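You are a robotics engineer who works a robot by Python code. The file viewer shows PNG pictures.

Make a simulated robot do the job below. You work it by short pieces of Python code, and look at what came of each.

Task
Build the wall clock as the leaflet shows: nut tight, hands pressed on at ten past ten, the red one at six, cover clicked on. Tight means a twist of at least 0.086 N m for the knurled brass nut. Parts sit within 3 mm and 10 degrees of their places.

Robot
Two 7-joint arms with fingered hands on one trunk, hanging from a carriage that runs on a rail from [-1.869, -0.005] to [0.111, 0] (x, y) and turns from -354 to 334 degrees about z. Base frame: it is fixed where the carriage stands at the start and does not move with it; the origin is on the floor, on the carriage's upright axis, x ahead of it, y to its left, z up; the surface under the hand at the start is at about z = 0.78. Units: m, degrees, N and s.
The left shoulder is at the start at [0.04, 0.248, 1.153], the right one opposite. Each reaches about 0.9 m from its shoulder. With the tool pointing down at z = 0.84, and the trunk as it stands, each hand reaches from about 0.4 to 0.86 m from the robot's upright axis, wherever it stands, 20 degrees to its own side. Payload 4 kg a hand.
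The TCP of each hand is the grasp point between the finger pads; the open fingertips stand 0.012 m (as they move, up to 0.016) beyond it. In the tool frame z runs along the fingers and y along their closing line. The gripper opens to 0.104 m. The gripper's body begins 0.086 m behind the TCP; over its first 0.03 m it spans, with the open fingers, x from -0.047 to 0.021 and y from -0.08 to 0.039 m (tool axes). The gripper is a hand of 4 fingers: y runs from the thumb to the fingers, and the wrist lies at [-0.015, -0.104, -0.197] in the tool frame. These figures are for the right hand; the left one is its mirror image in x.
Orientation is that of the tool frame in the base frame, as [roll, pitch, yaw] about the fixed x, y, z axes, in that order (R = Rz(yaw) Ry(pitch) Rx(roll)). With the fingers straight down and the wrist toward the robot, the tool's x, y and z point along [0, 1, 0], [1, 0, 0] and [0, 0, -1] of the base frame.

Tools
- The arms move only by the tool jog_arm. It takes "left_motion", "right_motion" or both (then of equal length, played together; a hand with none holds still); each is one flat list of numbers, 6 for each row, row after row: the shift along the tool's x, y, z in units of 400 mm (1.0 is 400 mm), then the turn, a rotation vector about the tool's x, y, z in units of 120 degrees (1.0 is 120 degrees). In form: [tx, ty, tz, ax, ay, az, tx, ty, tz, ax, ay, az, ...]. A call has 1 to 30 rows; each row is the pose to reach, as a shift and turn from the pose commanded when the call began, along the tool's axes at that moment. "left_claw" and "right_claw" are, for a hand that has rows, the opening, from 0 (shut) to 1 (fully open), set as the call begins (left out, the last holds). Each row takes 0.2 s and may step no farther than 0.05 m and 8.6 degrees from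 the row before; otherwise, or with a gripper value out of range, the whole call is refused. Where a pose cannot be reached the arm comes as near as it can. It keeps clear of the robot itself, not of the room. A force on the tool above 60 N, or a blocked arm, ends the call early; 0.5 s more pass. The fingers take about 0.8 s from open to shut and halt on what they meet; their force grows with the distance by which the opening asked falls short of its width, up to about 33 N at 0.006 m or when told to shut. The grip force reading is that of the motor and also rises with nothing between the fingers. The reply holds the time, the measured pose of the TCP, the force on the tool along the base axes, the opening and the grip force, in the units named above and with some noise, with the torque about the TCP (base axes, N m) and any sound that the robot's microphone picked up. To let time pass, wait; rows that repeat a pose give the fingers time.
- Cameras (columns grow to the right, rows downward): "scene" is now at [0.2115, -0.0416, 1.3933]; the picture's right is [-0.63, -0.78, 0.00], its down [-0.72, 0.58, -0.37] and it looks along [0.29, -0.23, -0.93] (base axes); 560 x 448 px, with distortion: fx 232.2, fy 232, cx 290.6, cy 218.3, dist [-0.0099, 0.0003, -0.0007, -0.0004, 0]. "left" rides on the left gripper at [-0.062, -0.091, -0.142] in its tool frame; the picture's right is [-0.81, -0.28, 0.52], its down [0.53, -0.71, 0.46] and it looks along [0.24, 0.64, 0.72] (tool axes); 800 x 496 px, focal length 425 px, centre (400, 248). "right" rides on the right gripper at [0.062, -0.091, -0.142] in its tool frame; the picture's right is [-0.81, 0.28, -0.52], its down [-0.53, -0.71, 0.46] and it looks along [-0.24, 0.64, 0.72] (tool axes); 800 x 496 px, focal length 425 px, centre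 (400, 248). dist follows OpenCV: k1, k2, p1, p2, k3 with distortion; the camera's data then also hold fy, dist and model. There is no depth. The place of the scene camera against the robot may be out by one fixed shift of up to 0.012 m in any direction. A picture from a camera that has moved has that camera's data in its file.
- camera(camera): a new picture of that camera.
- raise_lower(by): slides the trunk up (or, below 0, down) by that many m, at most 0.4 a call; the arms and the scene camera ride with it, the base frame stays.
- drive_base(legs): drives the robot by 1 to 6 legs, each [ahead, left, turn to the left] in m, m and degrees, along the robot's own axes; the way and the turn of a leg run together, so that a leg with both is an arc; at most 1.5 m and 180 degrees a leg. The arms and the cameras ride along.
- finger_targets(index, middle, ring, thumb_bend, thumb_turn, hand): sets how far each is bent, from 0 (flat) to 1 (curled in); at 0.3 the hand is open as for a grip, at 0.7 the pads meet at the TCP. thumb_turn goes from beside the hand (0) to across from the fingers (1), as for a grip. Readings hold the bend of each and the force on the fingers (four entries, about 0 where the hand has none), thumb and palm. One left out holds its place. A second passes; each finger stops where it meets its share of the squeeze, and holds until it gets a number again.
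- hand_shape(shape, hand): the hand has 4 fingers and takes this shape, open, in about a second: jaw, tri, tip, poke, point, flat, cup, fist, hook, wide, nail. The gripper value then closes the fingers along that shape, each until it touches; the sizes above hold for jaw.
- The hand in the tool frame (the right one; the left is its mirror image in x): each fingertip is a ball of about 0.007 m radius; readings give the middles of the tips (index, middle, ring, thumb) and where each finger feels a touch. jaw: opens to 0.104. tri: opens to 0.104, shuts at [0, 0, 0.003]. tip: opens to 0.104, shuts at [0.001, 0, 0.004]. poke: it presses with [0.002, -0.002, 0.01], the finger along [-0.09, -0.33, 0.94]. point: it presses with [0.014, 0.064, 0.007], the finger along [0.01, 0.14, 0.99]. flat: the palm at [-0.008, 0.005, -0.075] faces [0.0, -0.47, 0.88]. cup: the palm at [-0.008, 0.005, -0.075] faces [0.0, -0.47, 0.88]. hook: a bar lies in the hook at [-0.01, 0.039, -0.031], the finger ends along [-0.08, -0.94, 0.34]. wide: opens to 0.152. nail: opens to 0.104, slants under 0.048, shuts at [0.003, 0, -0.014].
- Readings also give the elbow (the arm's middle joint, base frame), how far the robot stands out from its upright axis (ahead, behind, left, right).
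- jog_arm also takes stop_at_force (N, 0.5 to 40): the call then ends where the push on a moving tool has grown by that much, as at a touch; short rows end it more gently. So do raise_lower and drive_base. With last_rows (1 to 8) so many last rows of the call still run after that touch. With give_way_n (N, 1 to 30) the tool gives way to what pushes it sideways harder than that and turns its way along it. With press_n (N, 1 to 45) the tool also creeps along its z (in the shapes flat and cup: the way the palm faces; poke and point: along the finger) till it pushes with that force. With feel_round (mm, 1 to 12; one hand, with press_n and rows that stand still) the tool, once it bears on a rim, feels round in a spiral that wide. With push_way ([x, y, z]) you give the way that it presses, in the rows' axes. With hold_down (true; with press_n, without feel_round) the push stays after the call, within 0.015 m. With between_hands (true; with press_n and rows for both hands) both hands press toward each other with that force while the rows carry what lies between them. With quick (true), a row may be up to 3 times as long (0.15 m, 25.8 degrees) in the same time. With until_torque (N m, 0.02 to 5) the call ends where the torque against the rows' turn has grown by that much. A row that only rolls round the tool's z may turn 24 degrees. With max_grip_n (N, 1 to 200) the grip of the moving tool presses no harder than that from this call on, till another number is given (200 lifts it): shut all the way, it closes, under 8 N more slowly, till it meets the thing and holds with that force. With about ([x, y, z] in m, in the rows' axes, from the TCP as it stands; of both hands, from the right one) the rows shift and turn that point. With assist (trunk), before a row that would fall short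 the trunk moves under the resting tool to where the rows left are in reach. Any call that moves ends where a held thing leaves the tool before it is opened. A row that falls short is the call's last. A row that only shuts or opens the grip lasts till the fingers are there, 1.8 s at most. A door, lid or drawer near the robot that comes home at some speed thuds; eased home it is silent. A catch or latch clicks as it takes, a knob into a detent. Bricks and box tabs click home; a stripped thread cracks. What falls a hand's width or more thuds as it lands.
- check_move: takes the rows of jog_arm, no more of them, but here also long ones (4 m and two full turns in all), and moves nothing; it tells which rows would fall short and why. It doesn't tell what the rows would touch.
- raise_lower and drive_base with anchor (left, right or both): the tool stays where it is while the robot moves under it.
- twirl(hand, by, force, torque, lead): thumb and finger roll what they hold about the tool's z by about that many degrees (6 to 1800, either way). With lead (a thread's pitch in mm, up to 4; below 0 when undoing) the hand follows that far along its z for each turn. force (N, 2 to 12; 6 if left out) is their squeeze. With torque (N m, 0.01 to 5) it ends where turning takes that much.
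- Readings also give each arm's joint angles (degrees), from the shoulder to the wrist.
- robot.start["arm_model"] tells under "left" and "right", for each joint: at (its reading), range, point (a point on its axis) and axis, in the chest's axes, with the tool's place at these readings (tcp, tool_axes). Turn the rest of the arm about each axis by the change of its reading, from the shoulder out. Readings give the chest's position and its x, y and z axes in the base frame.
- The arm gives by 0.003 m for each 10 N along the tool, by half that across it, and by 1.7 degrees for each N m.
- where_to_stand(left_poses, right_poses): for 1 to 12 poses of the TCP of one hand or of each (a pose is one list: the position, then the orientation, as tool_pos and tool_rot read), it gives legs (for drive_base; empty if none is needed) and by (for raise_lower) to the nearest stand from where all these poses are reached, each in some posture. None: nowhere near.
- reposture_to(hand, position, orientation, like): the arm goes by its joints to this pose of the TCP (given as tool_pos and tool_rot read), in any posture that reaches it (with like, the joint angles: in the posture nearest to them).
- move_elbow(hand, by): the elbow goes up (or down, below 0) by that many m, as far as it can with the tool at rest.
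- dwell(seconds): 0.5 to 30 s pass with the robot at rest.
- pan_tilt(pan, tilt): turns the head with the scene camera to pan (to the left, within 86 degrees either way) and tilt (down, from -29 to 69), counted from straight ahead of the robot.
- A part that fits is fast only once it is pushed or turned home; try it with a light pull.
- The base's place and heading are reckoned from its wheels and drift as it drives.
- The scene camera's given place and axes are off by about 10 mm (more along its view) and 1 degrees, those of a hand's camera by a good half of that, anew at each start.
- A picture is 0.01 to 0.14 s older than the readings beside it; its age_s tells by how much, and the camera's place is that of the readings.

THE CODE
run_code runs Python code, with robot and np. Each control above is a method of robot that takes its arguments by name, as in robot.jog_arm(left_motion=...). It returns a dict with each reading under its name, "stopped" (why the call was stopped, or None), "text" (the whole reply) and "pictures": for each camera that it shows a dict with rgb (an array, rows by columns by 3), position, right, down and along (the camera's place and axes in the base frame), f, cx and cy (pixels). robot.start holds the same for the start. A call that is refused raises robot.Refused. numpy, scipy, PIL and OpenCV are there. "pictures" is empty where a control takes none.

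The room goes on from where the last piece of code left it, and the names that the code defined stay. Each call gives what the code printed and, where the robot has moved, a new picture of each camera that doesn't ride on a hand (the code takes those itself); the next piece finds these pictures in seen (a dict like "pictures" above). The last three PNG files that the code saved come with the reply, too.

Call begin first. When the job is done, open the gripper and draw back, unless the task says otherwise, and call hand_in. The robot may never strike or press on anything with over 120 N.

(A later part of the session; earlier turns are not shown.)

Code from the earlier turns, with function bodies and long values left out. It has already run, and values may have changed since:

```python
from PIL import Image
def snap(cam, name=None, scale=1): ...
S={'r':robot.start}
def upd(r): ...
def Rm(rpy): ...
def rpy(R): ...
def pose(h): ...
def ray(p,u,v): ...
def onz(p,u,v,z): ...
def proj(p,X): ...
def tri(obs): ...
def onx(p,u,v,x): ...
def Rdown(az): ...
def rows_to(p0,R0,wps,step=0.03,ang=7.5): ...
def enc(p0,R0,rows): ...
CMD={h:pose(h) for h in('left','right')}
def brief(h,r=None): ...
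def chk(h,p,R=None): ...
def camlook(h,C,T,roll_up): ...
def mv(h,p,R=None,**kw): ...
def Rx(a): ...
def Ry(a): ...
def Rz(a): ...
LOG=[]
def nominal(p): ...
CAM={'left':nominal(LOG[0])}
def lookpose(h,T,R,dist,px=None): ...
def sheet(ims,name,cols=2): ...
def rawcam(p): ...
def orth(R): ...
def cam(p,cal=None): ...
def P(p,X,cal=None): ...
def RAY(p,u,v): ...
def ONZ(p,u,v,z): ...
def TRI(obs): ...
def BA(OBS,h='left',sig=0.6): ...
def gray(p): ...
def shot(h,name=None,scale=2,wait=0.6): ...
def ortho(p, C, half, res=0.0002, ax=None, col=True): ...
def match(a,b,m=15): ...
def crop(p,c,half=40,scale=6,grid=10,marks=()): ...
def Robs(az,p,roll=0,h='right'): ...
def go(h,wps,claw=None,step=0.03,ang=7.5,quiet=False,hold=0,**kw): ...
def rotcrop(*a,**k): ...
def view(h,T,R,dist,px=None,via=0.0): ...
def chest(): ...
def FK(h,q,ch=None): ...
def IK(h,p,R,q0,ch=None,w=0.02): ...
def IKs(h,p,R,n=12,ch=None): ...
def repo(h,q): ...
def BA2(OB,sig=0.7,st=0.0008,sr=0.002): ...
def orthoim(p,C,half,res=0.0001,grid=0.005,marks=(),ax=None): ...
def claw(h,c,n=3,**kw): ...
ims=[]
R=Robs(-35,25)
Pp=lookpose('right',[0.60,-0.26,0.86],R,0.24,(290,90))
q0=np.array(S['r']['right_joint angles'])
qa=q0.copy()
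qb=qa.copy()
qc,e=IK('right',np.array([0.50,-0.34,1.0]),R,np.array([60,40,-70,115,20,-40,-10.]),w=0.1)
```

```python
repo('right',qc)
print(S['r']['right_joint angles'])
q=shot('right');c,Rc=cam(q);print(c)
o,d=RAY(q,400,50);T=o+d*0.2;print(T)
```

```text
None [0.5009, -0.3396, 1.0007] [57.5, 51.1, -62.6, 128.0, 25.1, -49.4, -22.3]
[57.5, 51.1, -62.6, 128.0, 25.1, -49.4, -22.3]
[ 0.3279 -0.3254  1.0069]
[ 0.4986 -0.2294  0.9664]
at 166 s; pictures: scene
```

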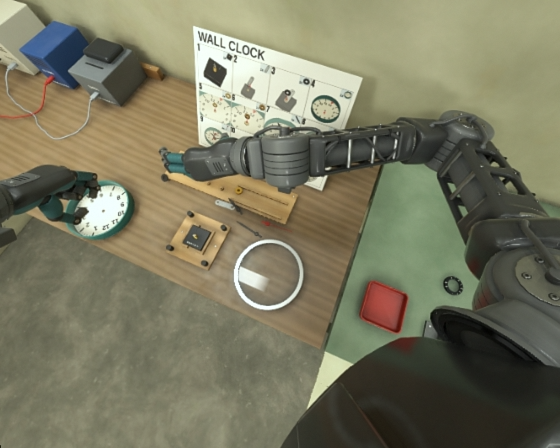

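```python
upd(robot.hand_shape(shape='nail',hand='right'));claw('right',0.15)
mv('left',[0.485,-0.22,0.985],Rdown(-60))
ims=[]
for c in (0.27,0.15,0.08):
    claw('left',c);ql=shot('left');q=shot('right','b.png' if c==0.15 else None)
    tips=np.array(ql['tips']);tw=[ql['tp']+ql['tR']@t for t in tips[[0,3]]]
    ax=(-ql['tR'][:,1]*-1,-ql['tR'][:,2])
    ims.append(orthoim(q,ql['tp']+ql['tR']@[-0.002,0,-0.02],(0.04,0.025),0.0001,ax=ax))
    print(S['r']['left_grip_width'],tips[[0,3]])
sheet(ims,'a.png',2)
```

```text
left t 170.7 pos [0.4864, -0.2218, 0.9866] rot [179.8, -0.2, 29.9] F [0.1, 0.0, 1.0] T [-0.01, 0.03, 0.02] w 0.021 ff 0.1 stopped: None
0.028 [[-0.0015  0.0223 -0.013 ]
 [-0.0025 -0.022  -0.0147]]
0.0155 [[-0.0032  0.0154 -0.0144]
 [-0.002  -0.0151 -0.0148]]
0.0089 [[-0.0024  0.012  -0.0137]
 [-0.002  -0.0119 -0.0154]]
at 178 s; pictures: scene, b.png, a.png
```

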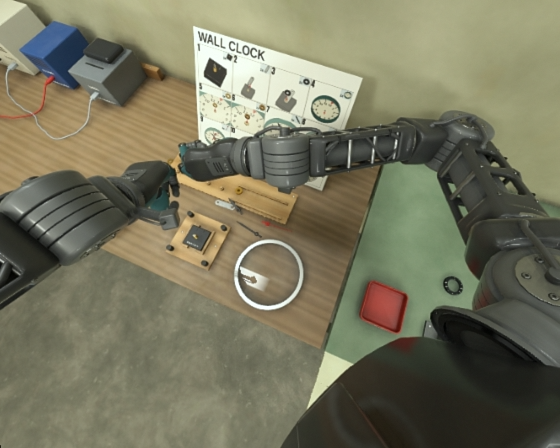

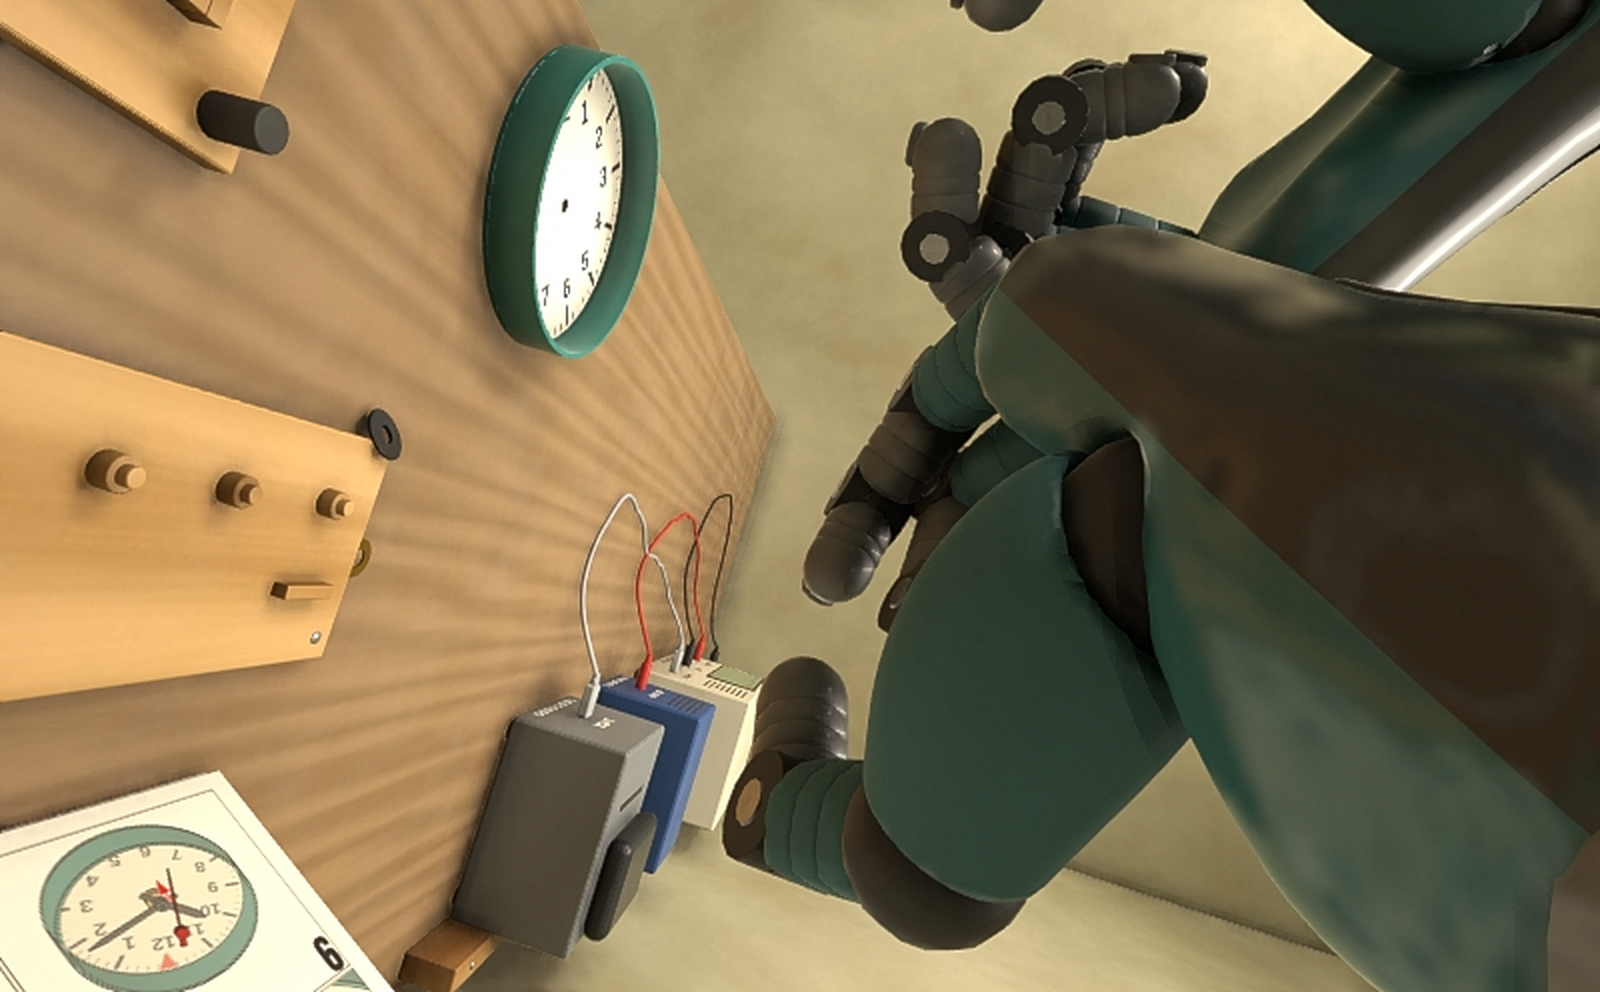

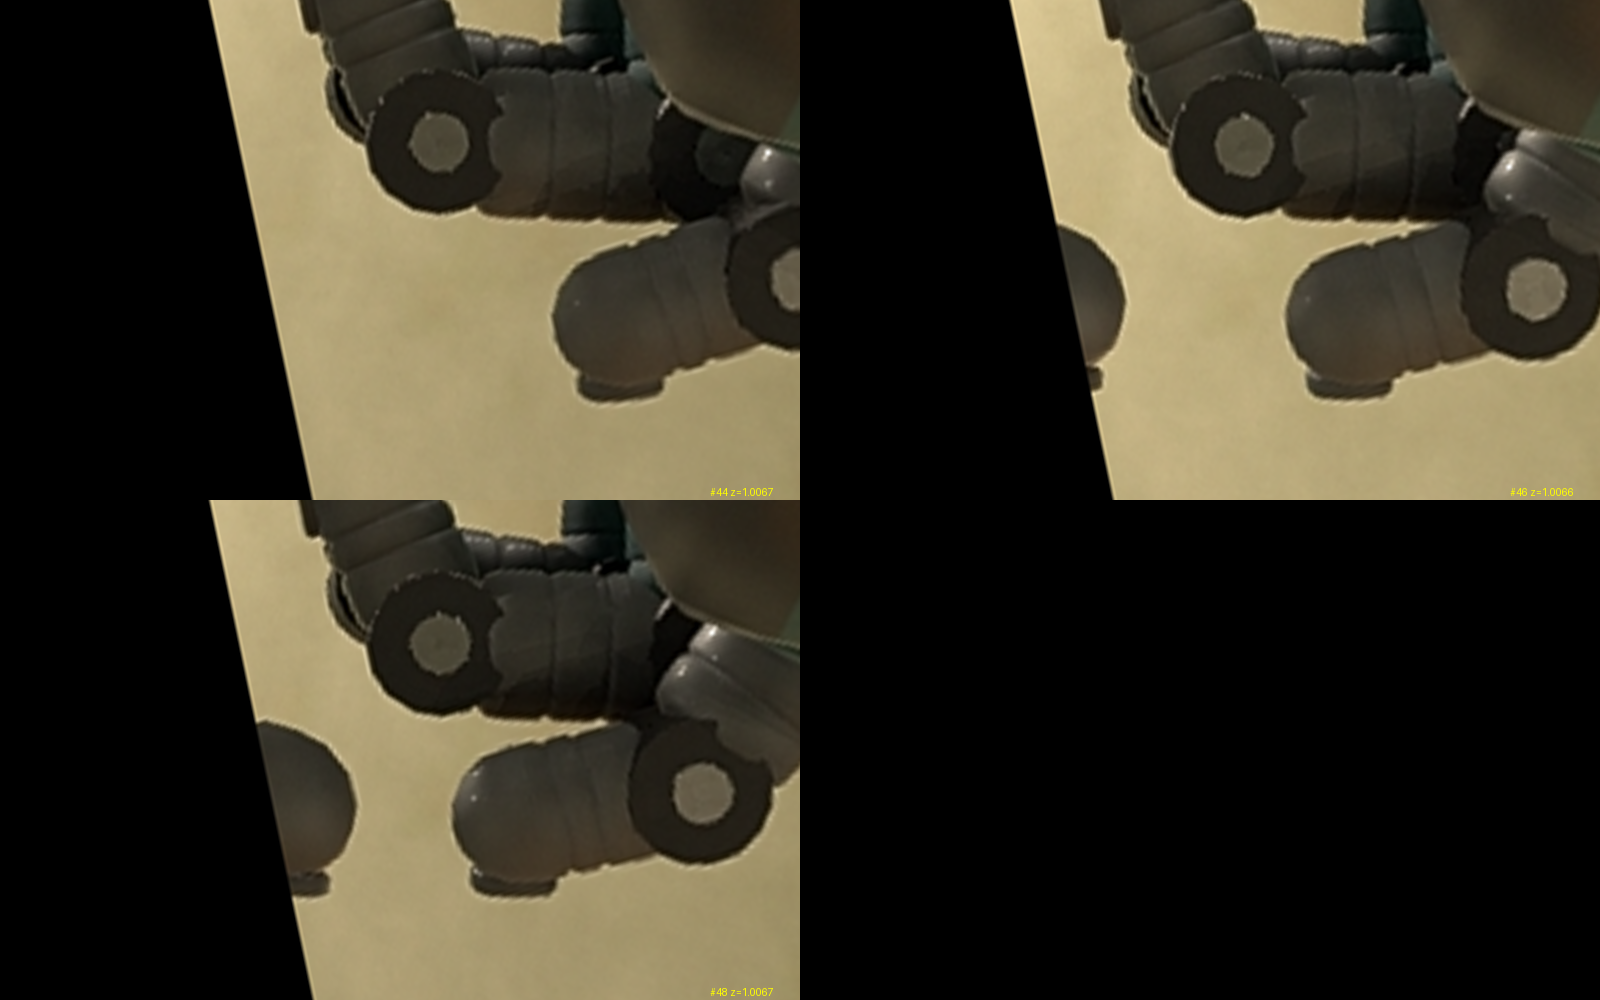

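```python
mv('left',[0.62,-0.02,1.0],Rdown(-40),quiet=True)
upd(robot.hand_shape(shape='tip',hand='right'));claw('right',0.1)
mv('right',[0.50,-0.30,0.98],Rdown(0))
ims=[]
q1=view('right',[0.39,-0.26,0.78],Rdown(0),0.30,(190,250))
q2=view('right',[0.65,-0.27,0.78],Rdown(0),0.30,(190,250))
print(S['r']['right_fingertips'],S['r']['right_grip_width'])
orthoim(q1,[0.39,-0.24,0.779],(0.2,0.14),0.00028,grid=0.02).save('a.png')
orthoim(q2,[0.66,-0.26,0.779],(0.2,0.14),0.00028,grid=0.02).save('b.png')
```

```text
right t 186.4 pos [0.4997, -0.2994, 0.9805] rot [-179.8, -0.3, 90.0] F [1.1, 0.4, -0.3] T [0.03, -0.04, 0.01] w 0.0111 ff 0.0 stopped: None
49 [ 0.3466 -0.3643  0.9044] [31.3, 57.1, -33.5, 134.8, 52.5, -79.0, 30.0] [-0.054, -0.5263, 0.9851]
50 [ 0.6064 -0.3738  0.9021] [59.1, 18.5, -47.0, 78.0, 44.0, -75.1, 12.9] [0.1711, -0.4422, 0.9922]
[[0.0013, 0.0123, 0.0051], [-0.0091, -0.0041, -0.0469], [-0.0251, -0.0074, -0.0545], [-0.0006, -0.0126, 0.0035]] 0.0111
at 192 s; pictures: scene, a.png, b.png
```

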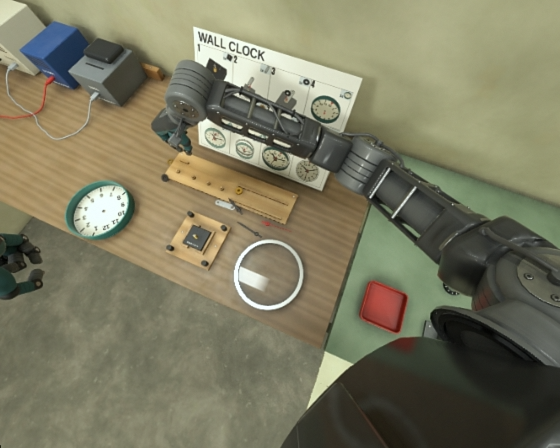

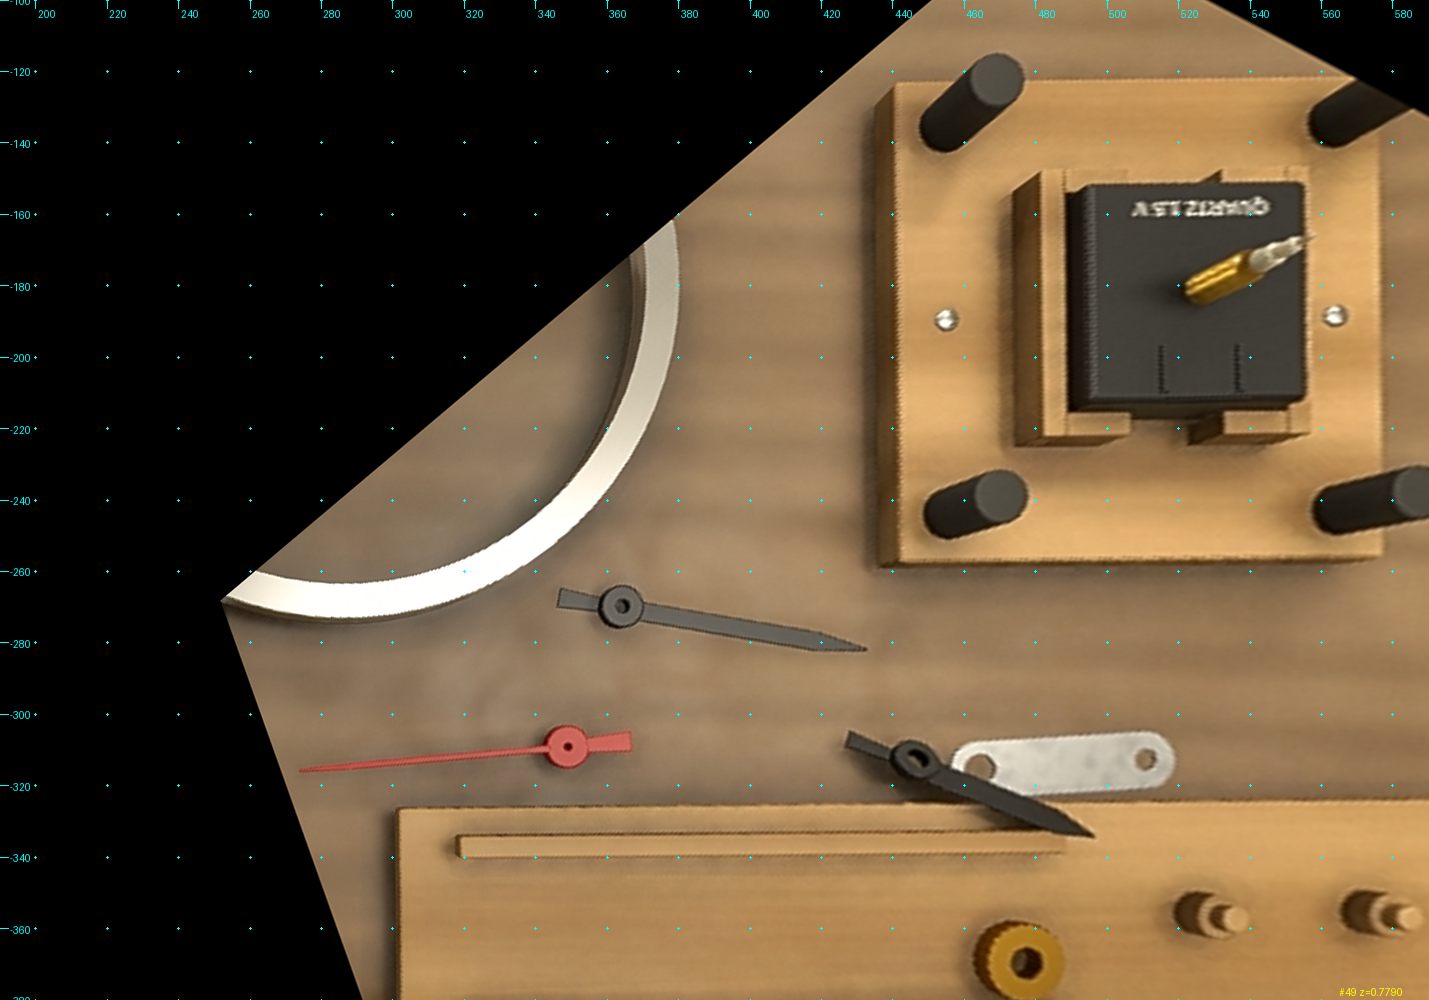

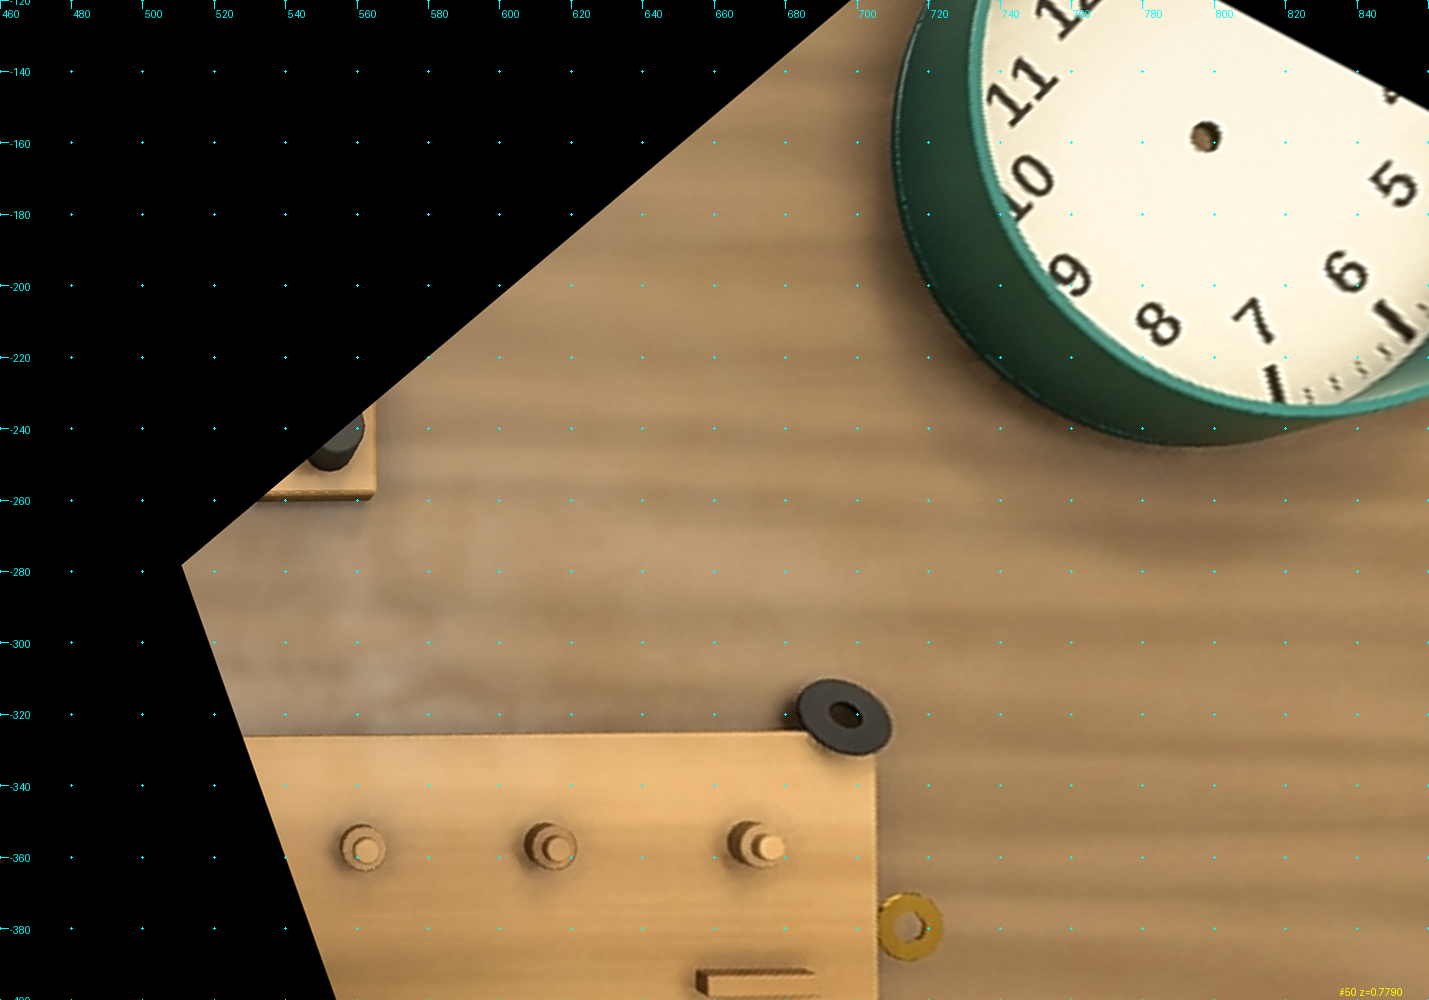

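```python
r=upd(robot.move_elbow(hand='right',by=0.10));print(r['right_elbow'],r['right_joint angles'])
def clear(h):
    q=S['r'][h+'_joint angles'];f=FK(h,q);e,w=f[2][3],f[2][5]
    pts=np.array([e+(w-e)*s for s in np.linspace(0,1,12)])
    # leaflet: x .24-.68, from (y=-.47,z=.78) to (y=-.65,z=1.02)
    a=np.array([-.47,.78]);b=np.array([-.65,1.02]);dl=[]
    for p in pts:
        s=np.clip((p[1:]-a)@(b-a)/((b-a)@(b-a)),0,1);dl.append(np.hypot(np.linalg.norm(p[1:]-a-s*(b-a)),max(0,.24-p[0],p[0]-.68)))
    print(h,'q',q,'elbow',e.round(3),'leaflet dist %.3f'%min(dl),'min z %.3f'%pts[:,2].min())
go('right',[([0.4988,-0.3143,0.88],Rdown(3.5)),([0.4988,-0.3143,0.803],None)],step=0.02);clear('right')
q=shot('right','a.png')
def tipsw(q):
    t=np.array(q['tips'])[[0,3]];return [q['tp']+q['tR']@x for x in t]
print(tipsw(q))
orthoim(q,[0.49,-0.315,0.779],(0.06,0.04),0.00012,marks=[t[:2] for t in tipsw(q)]).save('b.png')
```

```text
[0.1669, -0.4923, 1.0905] [81.3, 28.2, -82.0, 78.0, 66.6, -58.4, 25.6]
right t 195.7 pos [0.4973, -0.3135, 0.8028] rot [-179.6, 0.2, 93.3] F [0.1, -0.2, 0.1] T [0.02, 0.03, 0.0] w 0.0111 ff 0.0 stopped: None
right q [70.5, 39.9, -87.4, 103.8, 49.1, -54.8, 42.3] elbow [ 0.1   -0.519  1.046] leaflet dist 0.165 min z 1.001
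[array([ 0.5096, -0.3114,  0.7978]), array([ 0.4848, -0.3147,  0.7996])]
at 196 s; pictures: scene, a.png, b.png
```

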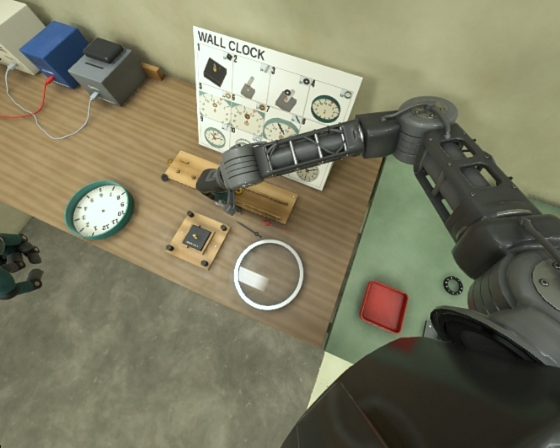

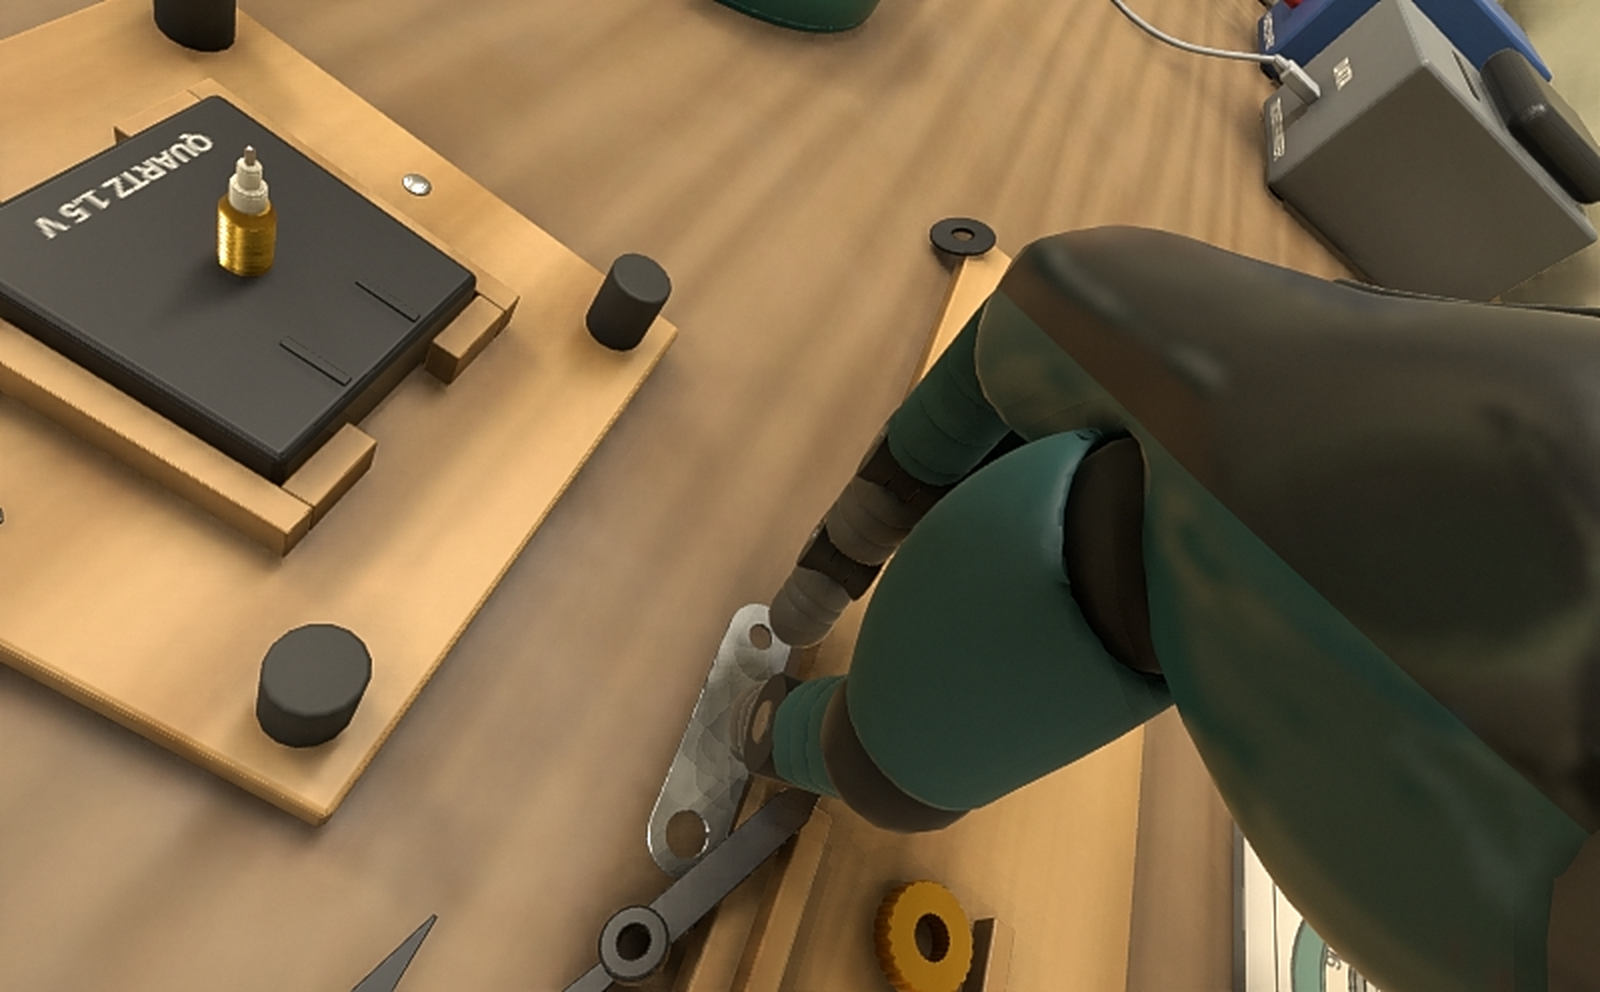

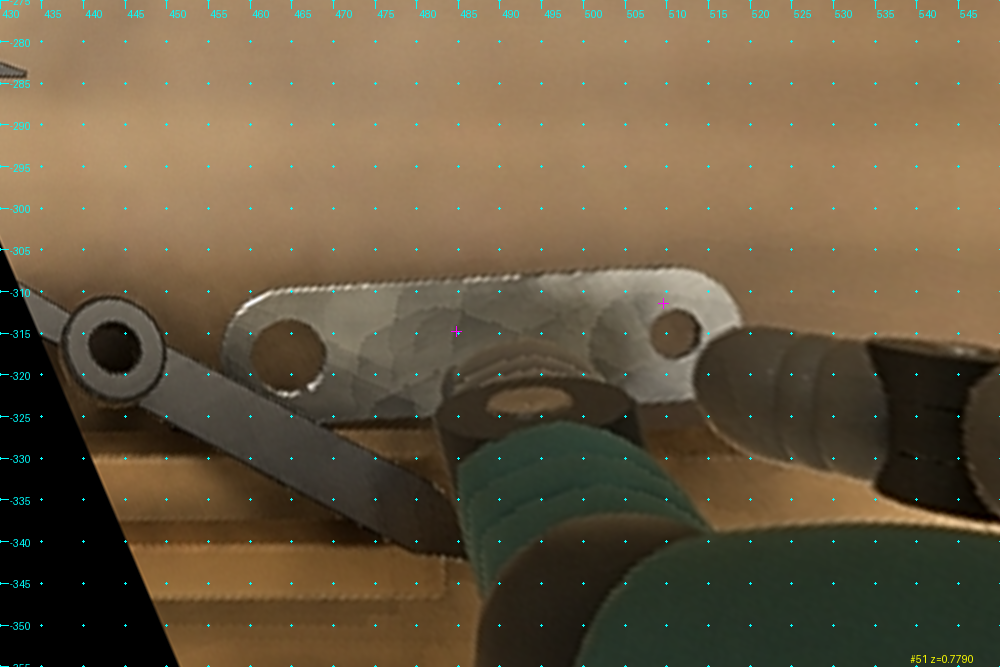

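```python
def rel(h,d,R=None,**kw):
    p,R0=CMD[h];return mv(h,p+np.array(d),R if R is not None else R0,**kw)
rel('right',[0.0015,-0.0015,-0.006],quiet=True)
r=rel('right',[0,0,-0.012],step=0.002,stop_at_force=2)
print(r['right_finger forces'])
r=go('right',[CMD['right']],hold=4,press_n=3)
print(r['right_finger forces'])
q=shot('right');a=crop(q,(370,350),120,3)
a.save('a.png')
```

```text
!! ["stopped in row 4 (right hand): the force on the tool changed by as much as was asked; the commanded pose now lies on the row's line, as far along as the tool got"]
right t 198.3 pos [0.4985, -0.3155, 0.7941] rot [-179.6, 0.1, 93.3] F [0.8, -0.2, 0.4] T [-0.03, 0.01, 0.0] w 0.0122 ff 0.0 stopped: stopped in row 4 (right hand): the force on the tool changed by as much as was asked; the commanded pose now lies on the row's line, as far along as the tool got
[0.1, 0.0, 0.0, 0.1, 0.5, 0.0]
right t 199.4 pos [0.4981, -0.3158, 0.7939] rot [-179.5, 0.1, 93.3] F [0.1, 0.4, 3.1] T [-0.01, 0.05, 0.04] w 0.0124 ff 0.1 stopped: None
[0.1, 0.0, 0.1, 0.0, 2.6, 0.2]
at 200 s; pictures: scene, a.png
```

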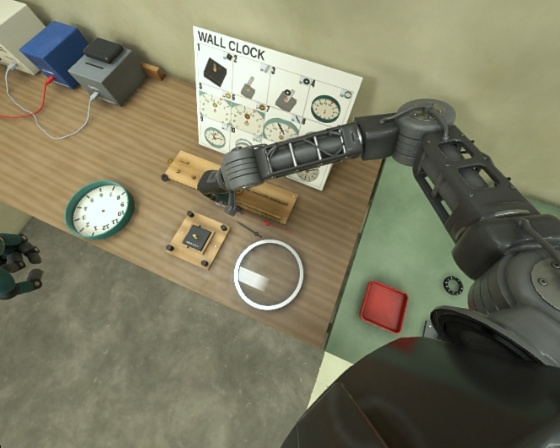

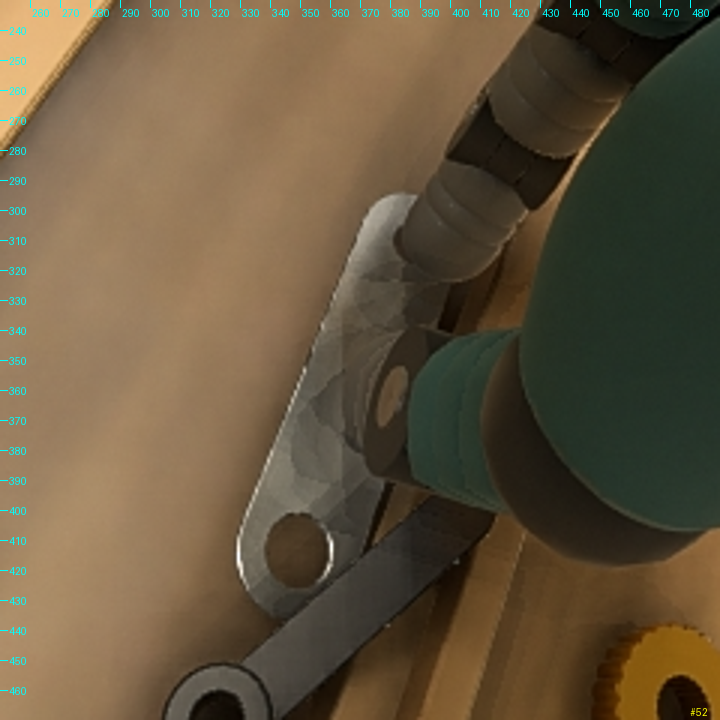

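```python
r=rel('right',[0.004,0.012,0],step=0.003,press_n=4)
print(r['right_finger forces'])
q=shot('right')
orthoim(q,[0.49,-0.305,0.779],(0.06,0.04),0.00012,marks=[t[:2] for t in tipsw(q)]).save('b.png')
```

```text
right t 201.6 pos [0.5026, -0.3046, 0.7917] rot [-179.6, 0.1, 93.3] F [0.5, 0.6, 3.5] T [0.01, 0.03, 0.02] w 0.011 ff 0.1 stopped: None
[1.9, 0.0, 0.1, 0.0, 1.9, 0.0]
at 202 s; pictures: scene, b.png
```

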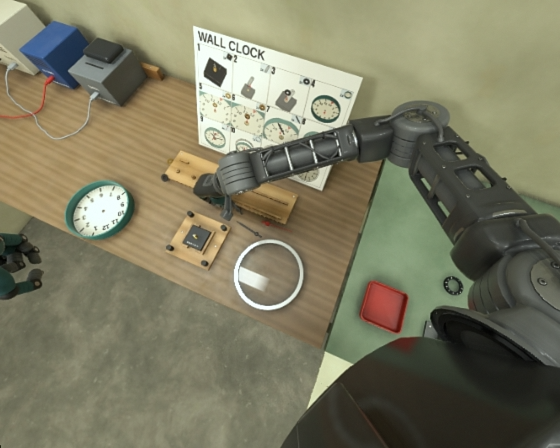

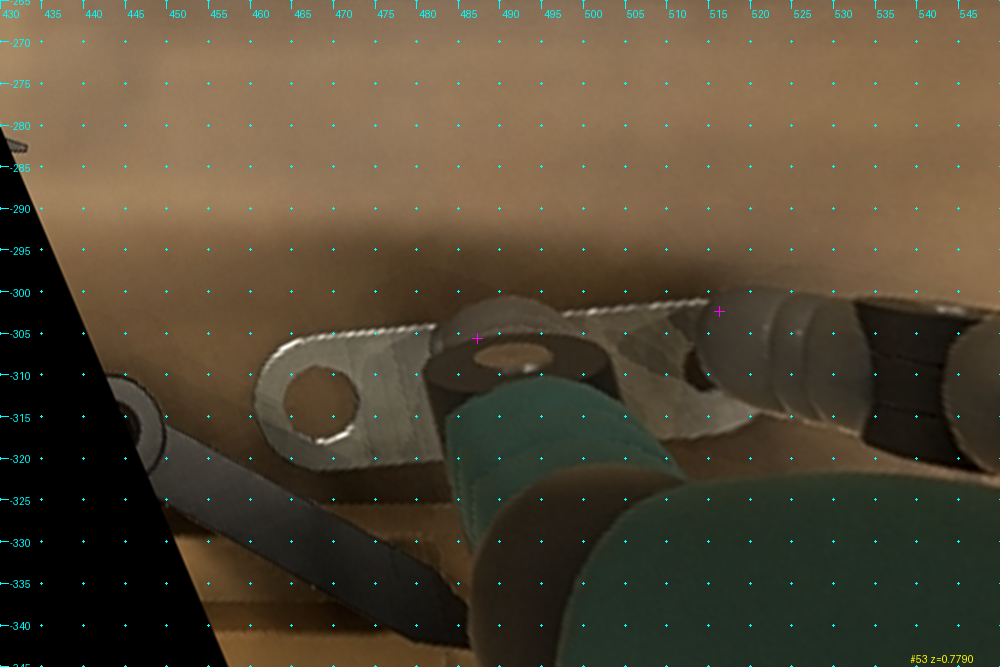

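```python
rel('right',[0,0,0.005],quiet=True)
mv('right',[0.5015,-0.3105,0.797],Rdown(4.5),quiet=True)
r=rel('right',[0,0,-0.008],step=0.002,stop_at_force=2,quiet=True)
r=go('right',[CMD['right']],hold=3,press_n=4);print(r['right_finger forces'])
q=shot('right');a=orthoim(q,[0.50,-0.30,0.779],(0.05,0.035),0.000125,marks=[t[:2] for t in tipsw(q)])
r=rel('right',[0.012,0.016,0],step=0.004,press_n=4);print(r['right_finger forces'])
q=shot('right');b=orthoim(q,[0.50,-0.30,0.779],(0.05,0.035),0.000125,marks=[t[:2] for t in tipsw(q)])
sheet([a,b],'a.png')
```

```text
!! ["stopped in row 4 (right hand): the force on the tool changed by as much as was asked; the commanded pose now lies on the row's line, as far along as the tool got"]
right t 206.7 pos [0.5012, -0.3088, 0.7936] rot [179.9, 0.0, 94.7] F [-1.9, 0.7, 5.5] T [0.0, 0.11, -0.01] w 0.0088 ff 0.1 stopped: None
[0.1, 0.0, 0.0, 0.1, 5.9, 0.0]
right t 208.8 pos [0.5135, -0.2937, 0.7931] rot [-180.0, 0.0, 94.6] F [-0.4, 0.1, 2.3] T [-0.01, 0.04, 0.01] w 0.01 ff 0.1 stopped: None
[0.1, 0.0, 0.0, 0.1, 3.2, 0.0]
at 210 s; pictures: scene, a.png
```

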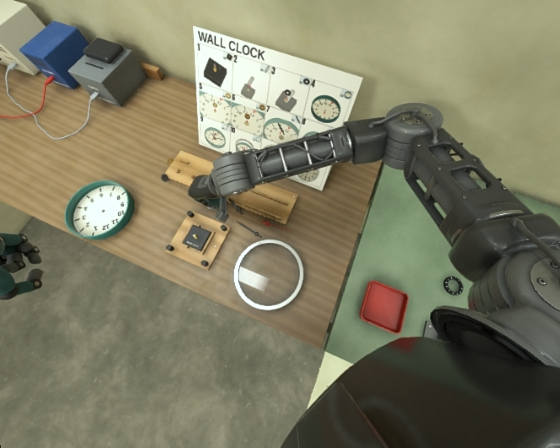

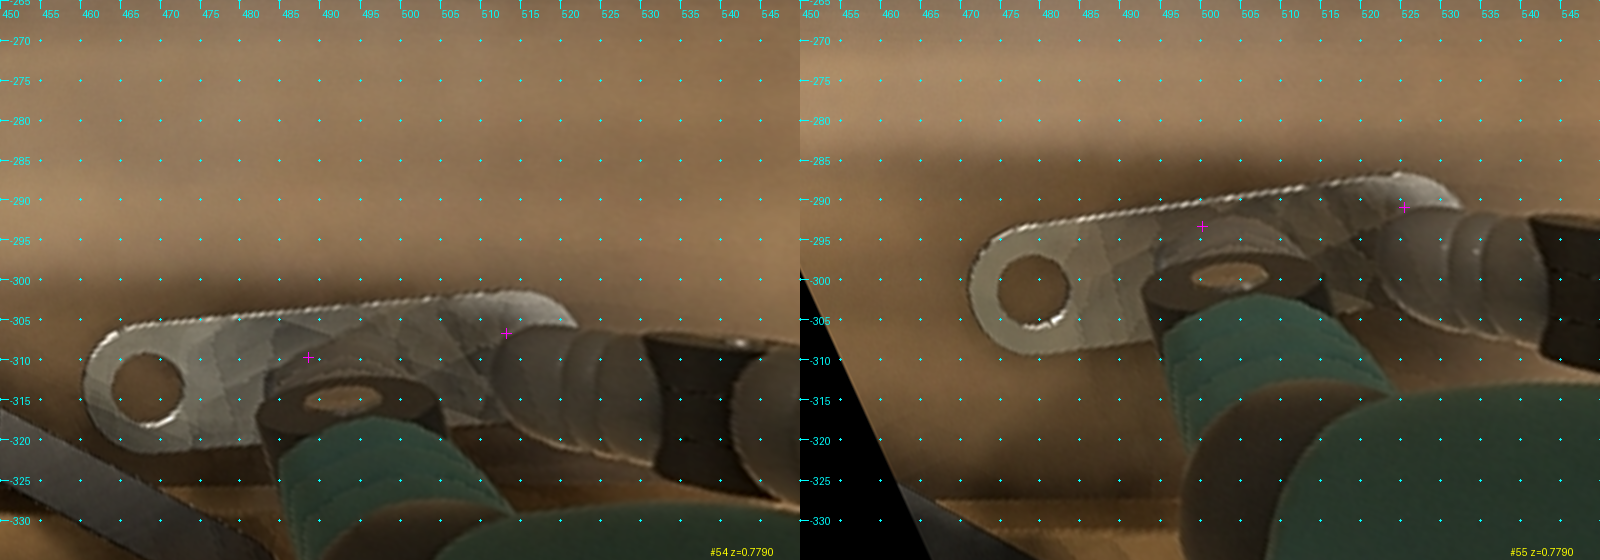

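```python
ims=[]
def top(q,C,z=0.779,half=(0.05,0.035),res=0.000125,**k): return orthoim(q,[C[0],C[1],z],half,res,marks=[t[:2] for t in tipsw(q)],**k)
r=rel('right',[0.055,-0.001,0],step=0.005,press_n=3.5);print(r['right_finger forces'])
q=shot('right');ims.append(top(q,q['tp']-[0.01,0,0]))
sheet(ims,'a.png')
```

```text
right t 212.4 pos [0.5677, -0.2954, 0.793] rot [-179.9, 0.1, 94.8] F [-1.3, -0.5, 2.9] T [0.01, 0.06, 0.0] w 0.0114 ff 0.1 stopped: None
[0.1, 0.1, 0.0, 0.0, 3.2, 0.0]
at 213 s; pictures: scene, a.png
```

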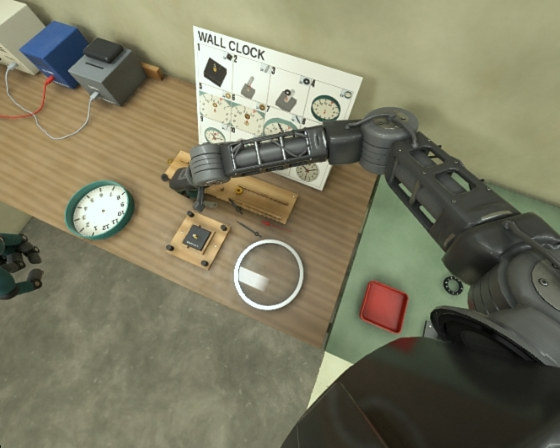

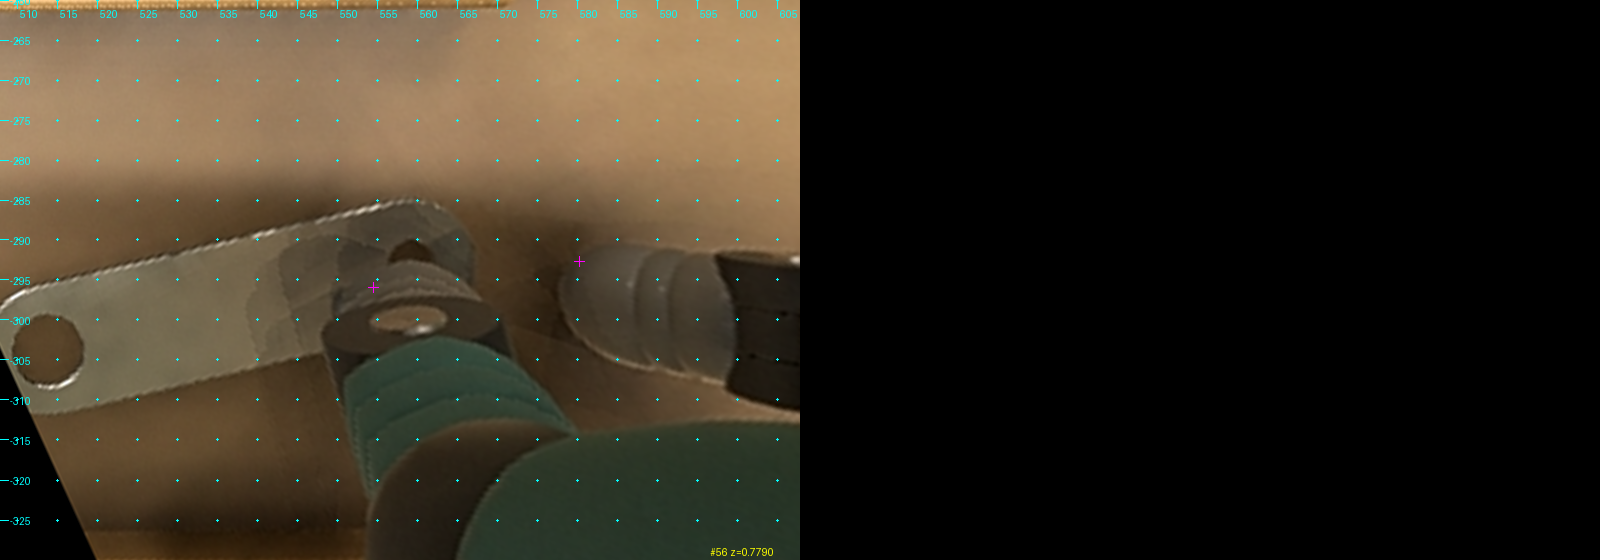

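```python
rel('right',[0,0,0.04],quiet=True)
r=upd(robot.hand_shape(shape='poke',hand='right'));print(r['right_fingertips'],r['right_grip_width'])
def Rpoke(az): return Rz(az)@Ry(-18)@Rdown(0)
POKE=np.array([0.003,0.0,0.003])
Rp=Rpoke(0)
mv('right',np.array([0.545,-0.2955,0.81])-Rp@POKE,Rp)
t=np.mean([upd(robot.dwell(seconds=0.5))['right_fingertips'] for k in range(4)],0);print(t)
q=shot('right','b.png')
top(q,[0.54,-0.295]).save('a.png')
```

```text
[[0.0026, 0.0015, 0.0032], [-0.0089, -0.0027, -0.0421], [-0.0249, -0.0074, -0.0492], [0.0103, 0.0011, -0.0393]] 0.0
right t 216.8 pos [0.5424, -0.2993, 0.812] rot [161.9, 0.0, 90.0] F [0.3, 0.8, 0.2] T [0.03, 0.01, 0.02] w 0.0 ff 0.0 stopped: None
[[ 0.0025  0.0008  0.0029]
 [-0.0096 -0.0044 -0.0469]
 [-0.025  -0.0072 -0.0554]
 [ 0.0059 -0.0026 -0.0418]]
at 219 s; pictures: scene, b.png, a.png
```

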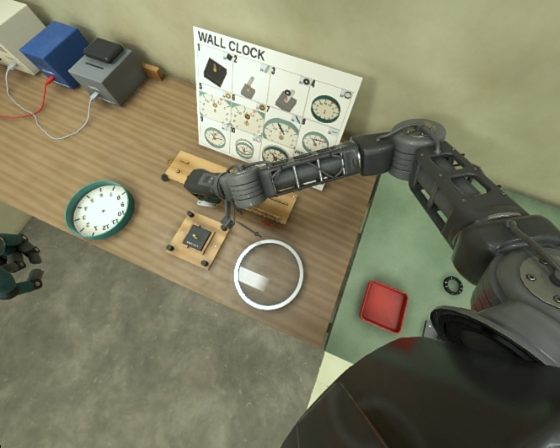

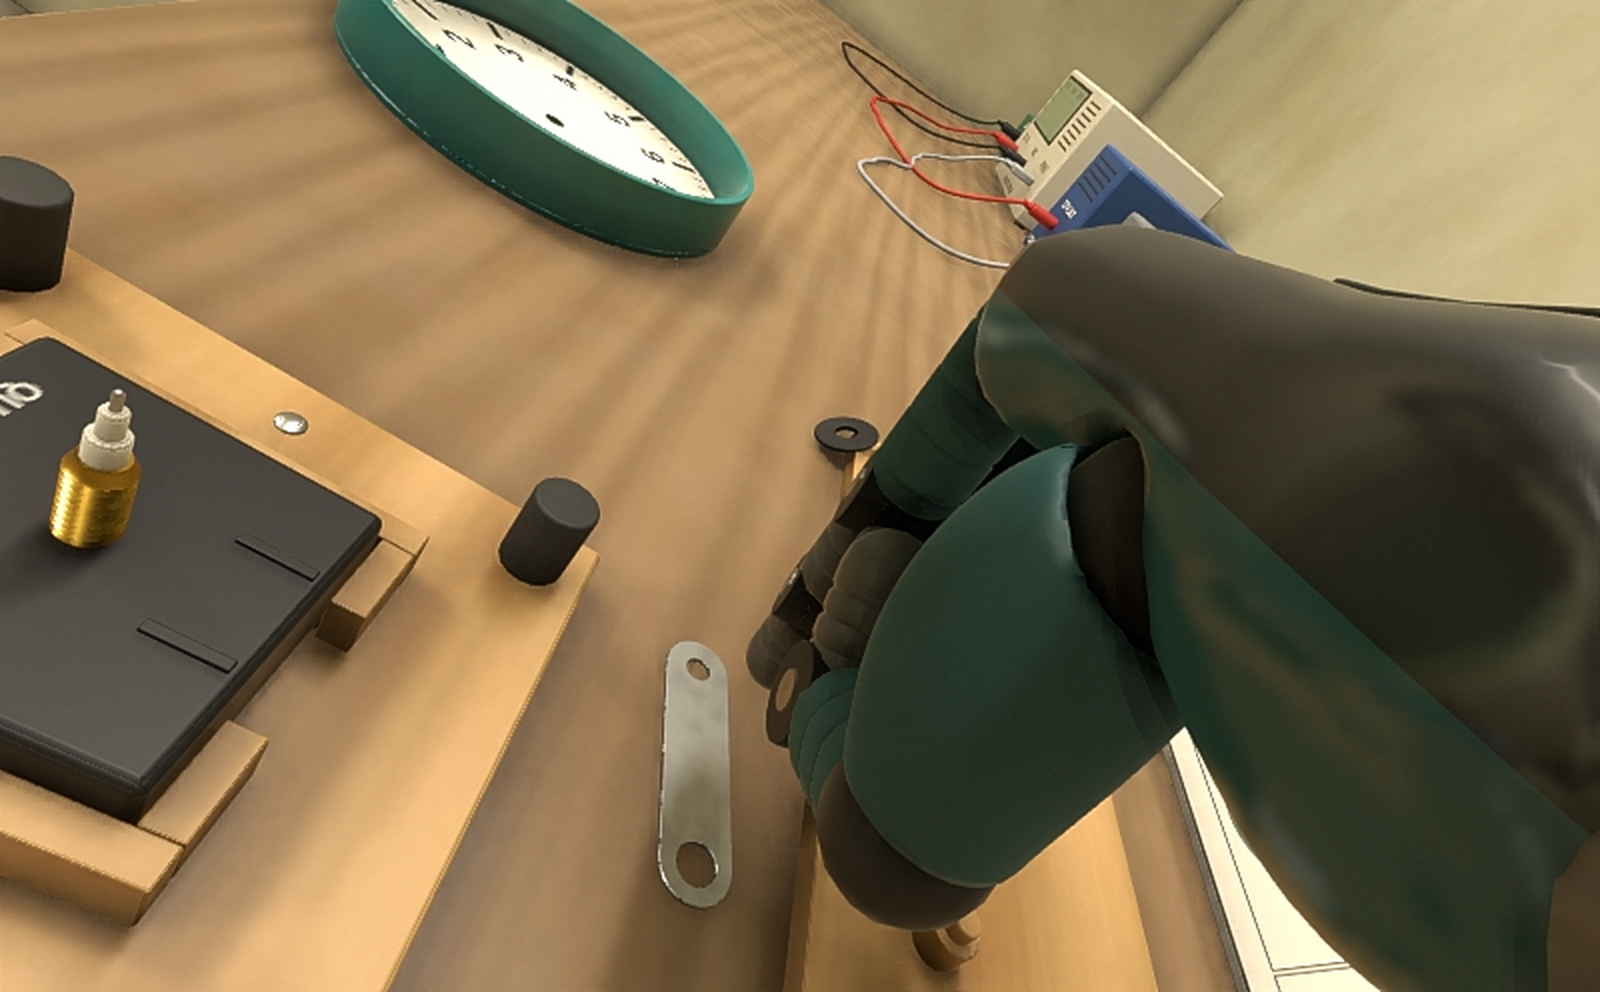

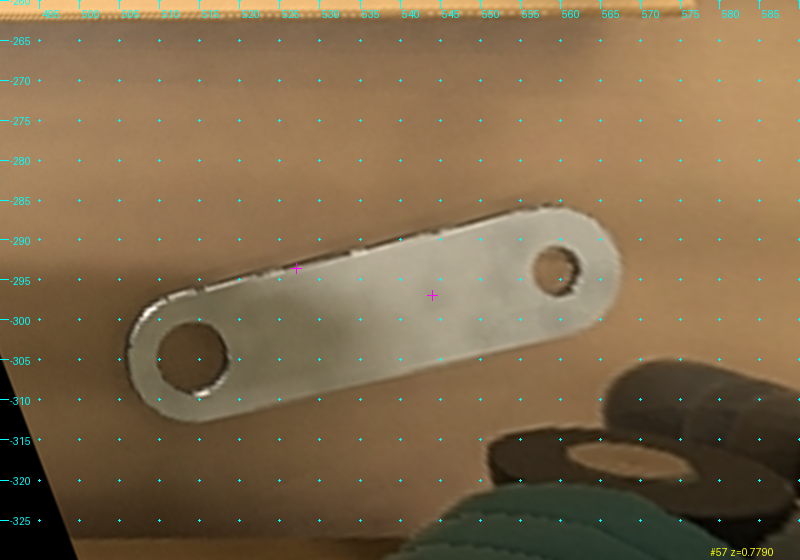

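```python
def down(h): return [float(x) for x in CMD[h][1].T@[0,0,-1]]
def touch(h,depth=0.03,f=2,step=0.002):
    r=rel(h,[0,0,-depth],step=step,stop_at_force=f,quiet=True);brief(h,dict(r,stopped=bool(r['stopped'])));return r
rel('right',[0,0,-0.015],quiet=True)
touch('right',0.015)
r=go('right',[CMD['right']],hold=2,press_n=3,push_way=down('right'));print(r['right_finger forces'])
r=rel('right',[0.06,0,0],step=0.005,press_n=3,push_way=down('right'));print(r['right_finger forces'])
q=shot('right');top(q,q['tp']).save('a.png')
```

```text
!! ["stopped in row 5 (right hand): the force on the tool changed by as much as was asked; the commanded pose now lies on the row's line, as far along as the tool got"]
right t 221.8 pos [0.5449, -0.2985, 0.7905] rot [162.0, 0.0, 90.1] F [0.0, 0.9, 1.5] T [0.04, 0.02, 0.0] w 0.0 ff 0.0 stopped: True
right t 222.6 pos [0.5453, -0.2986, 0.7904] rot [161.9, 0.0, 90.1] F [0.2, 0.7, 3.4] T [0.05, -0.02, -0.01] w 0.0 ff 0.0 stopped: None
[3.7, 0.0, 0.0, 0.0, 0.0, 0.1]
right t 225.6 pos [0.6052, -0.299, 0.791] rot [162.0, 0.0, 90.2] F [-0.9, 1.2, 2.7] T [0.02, -0.01, 0.0] w 0.0 ff 0.0 stopped: None
[2.8, 0.0, 0.0, 0.0, 0.0, 0.0]
at 226 s; pictures: scene, a.png
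```

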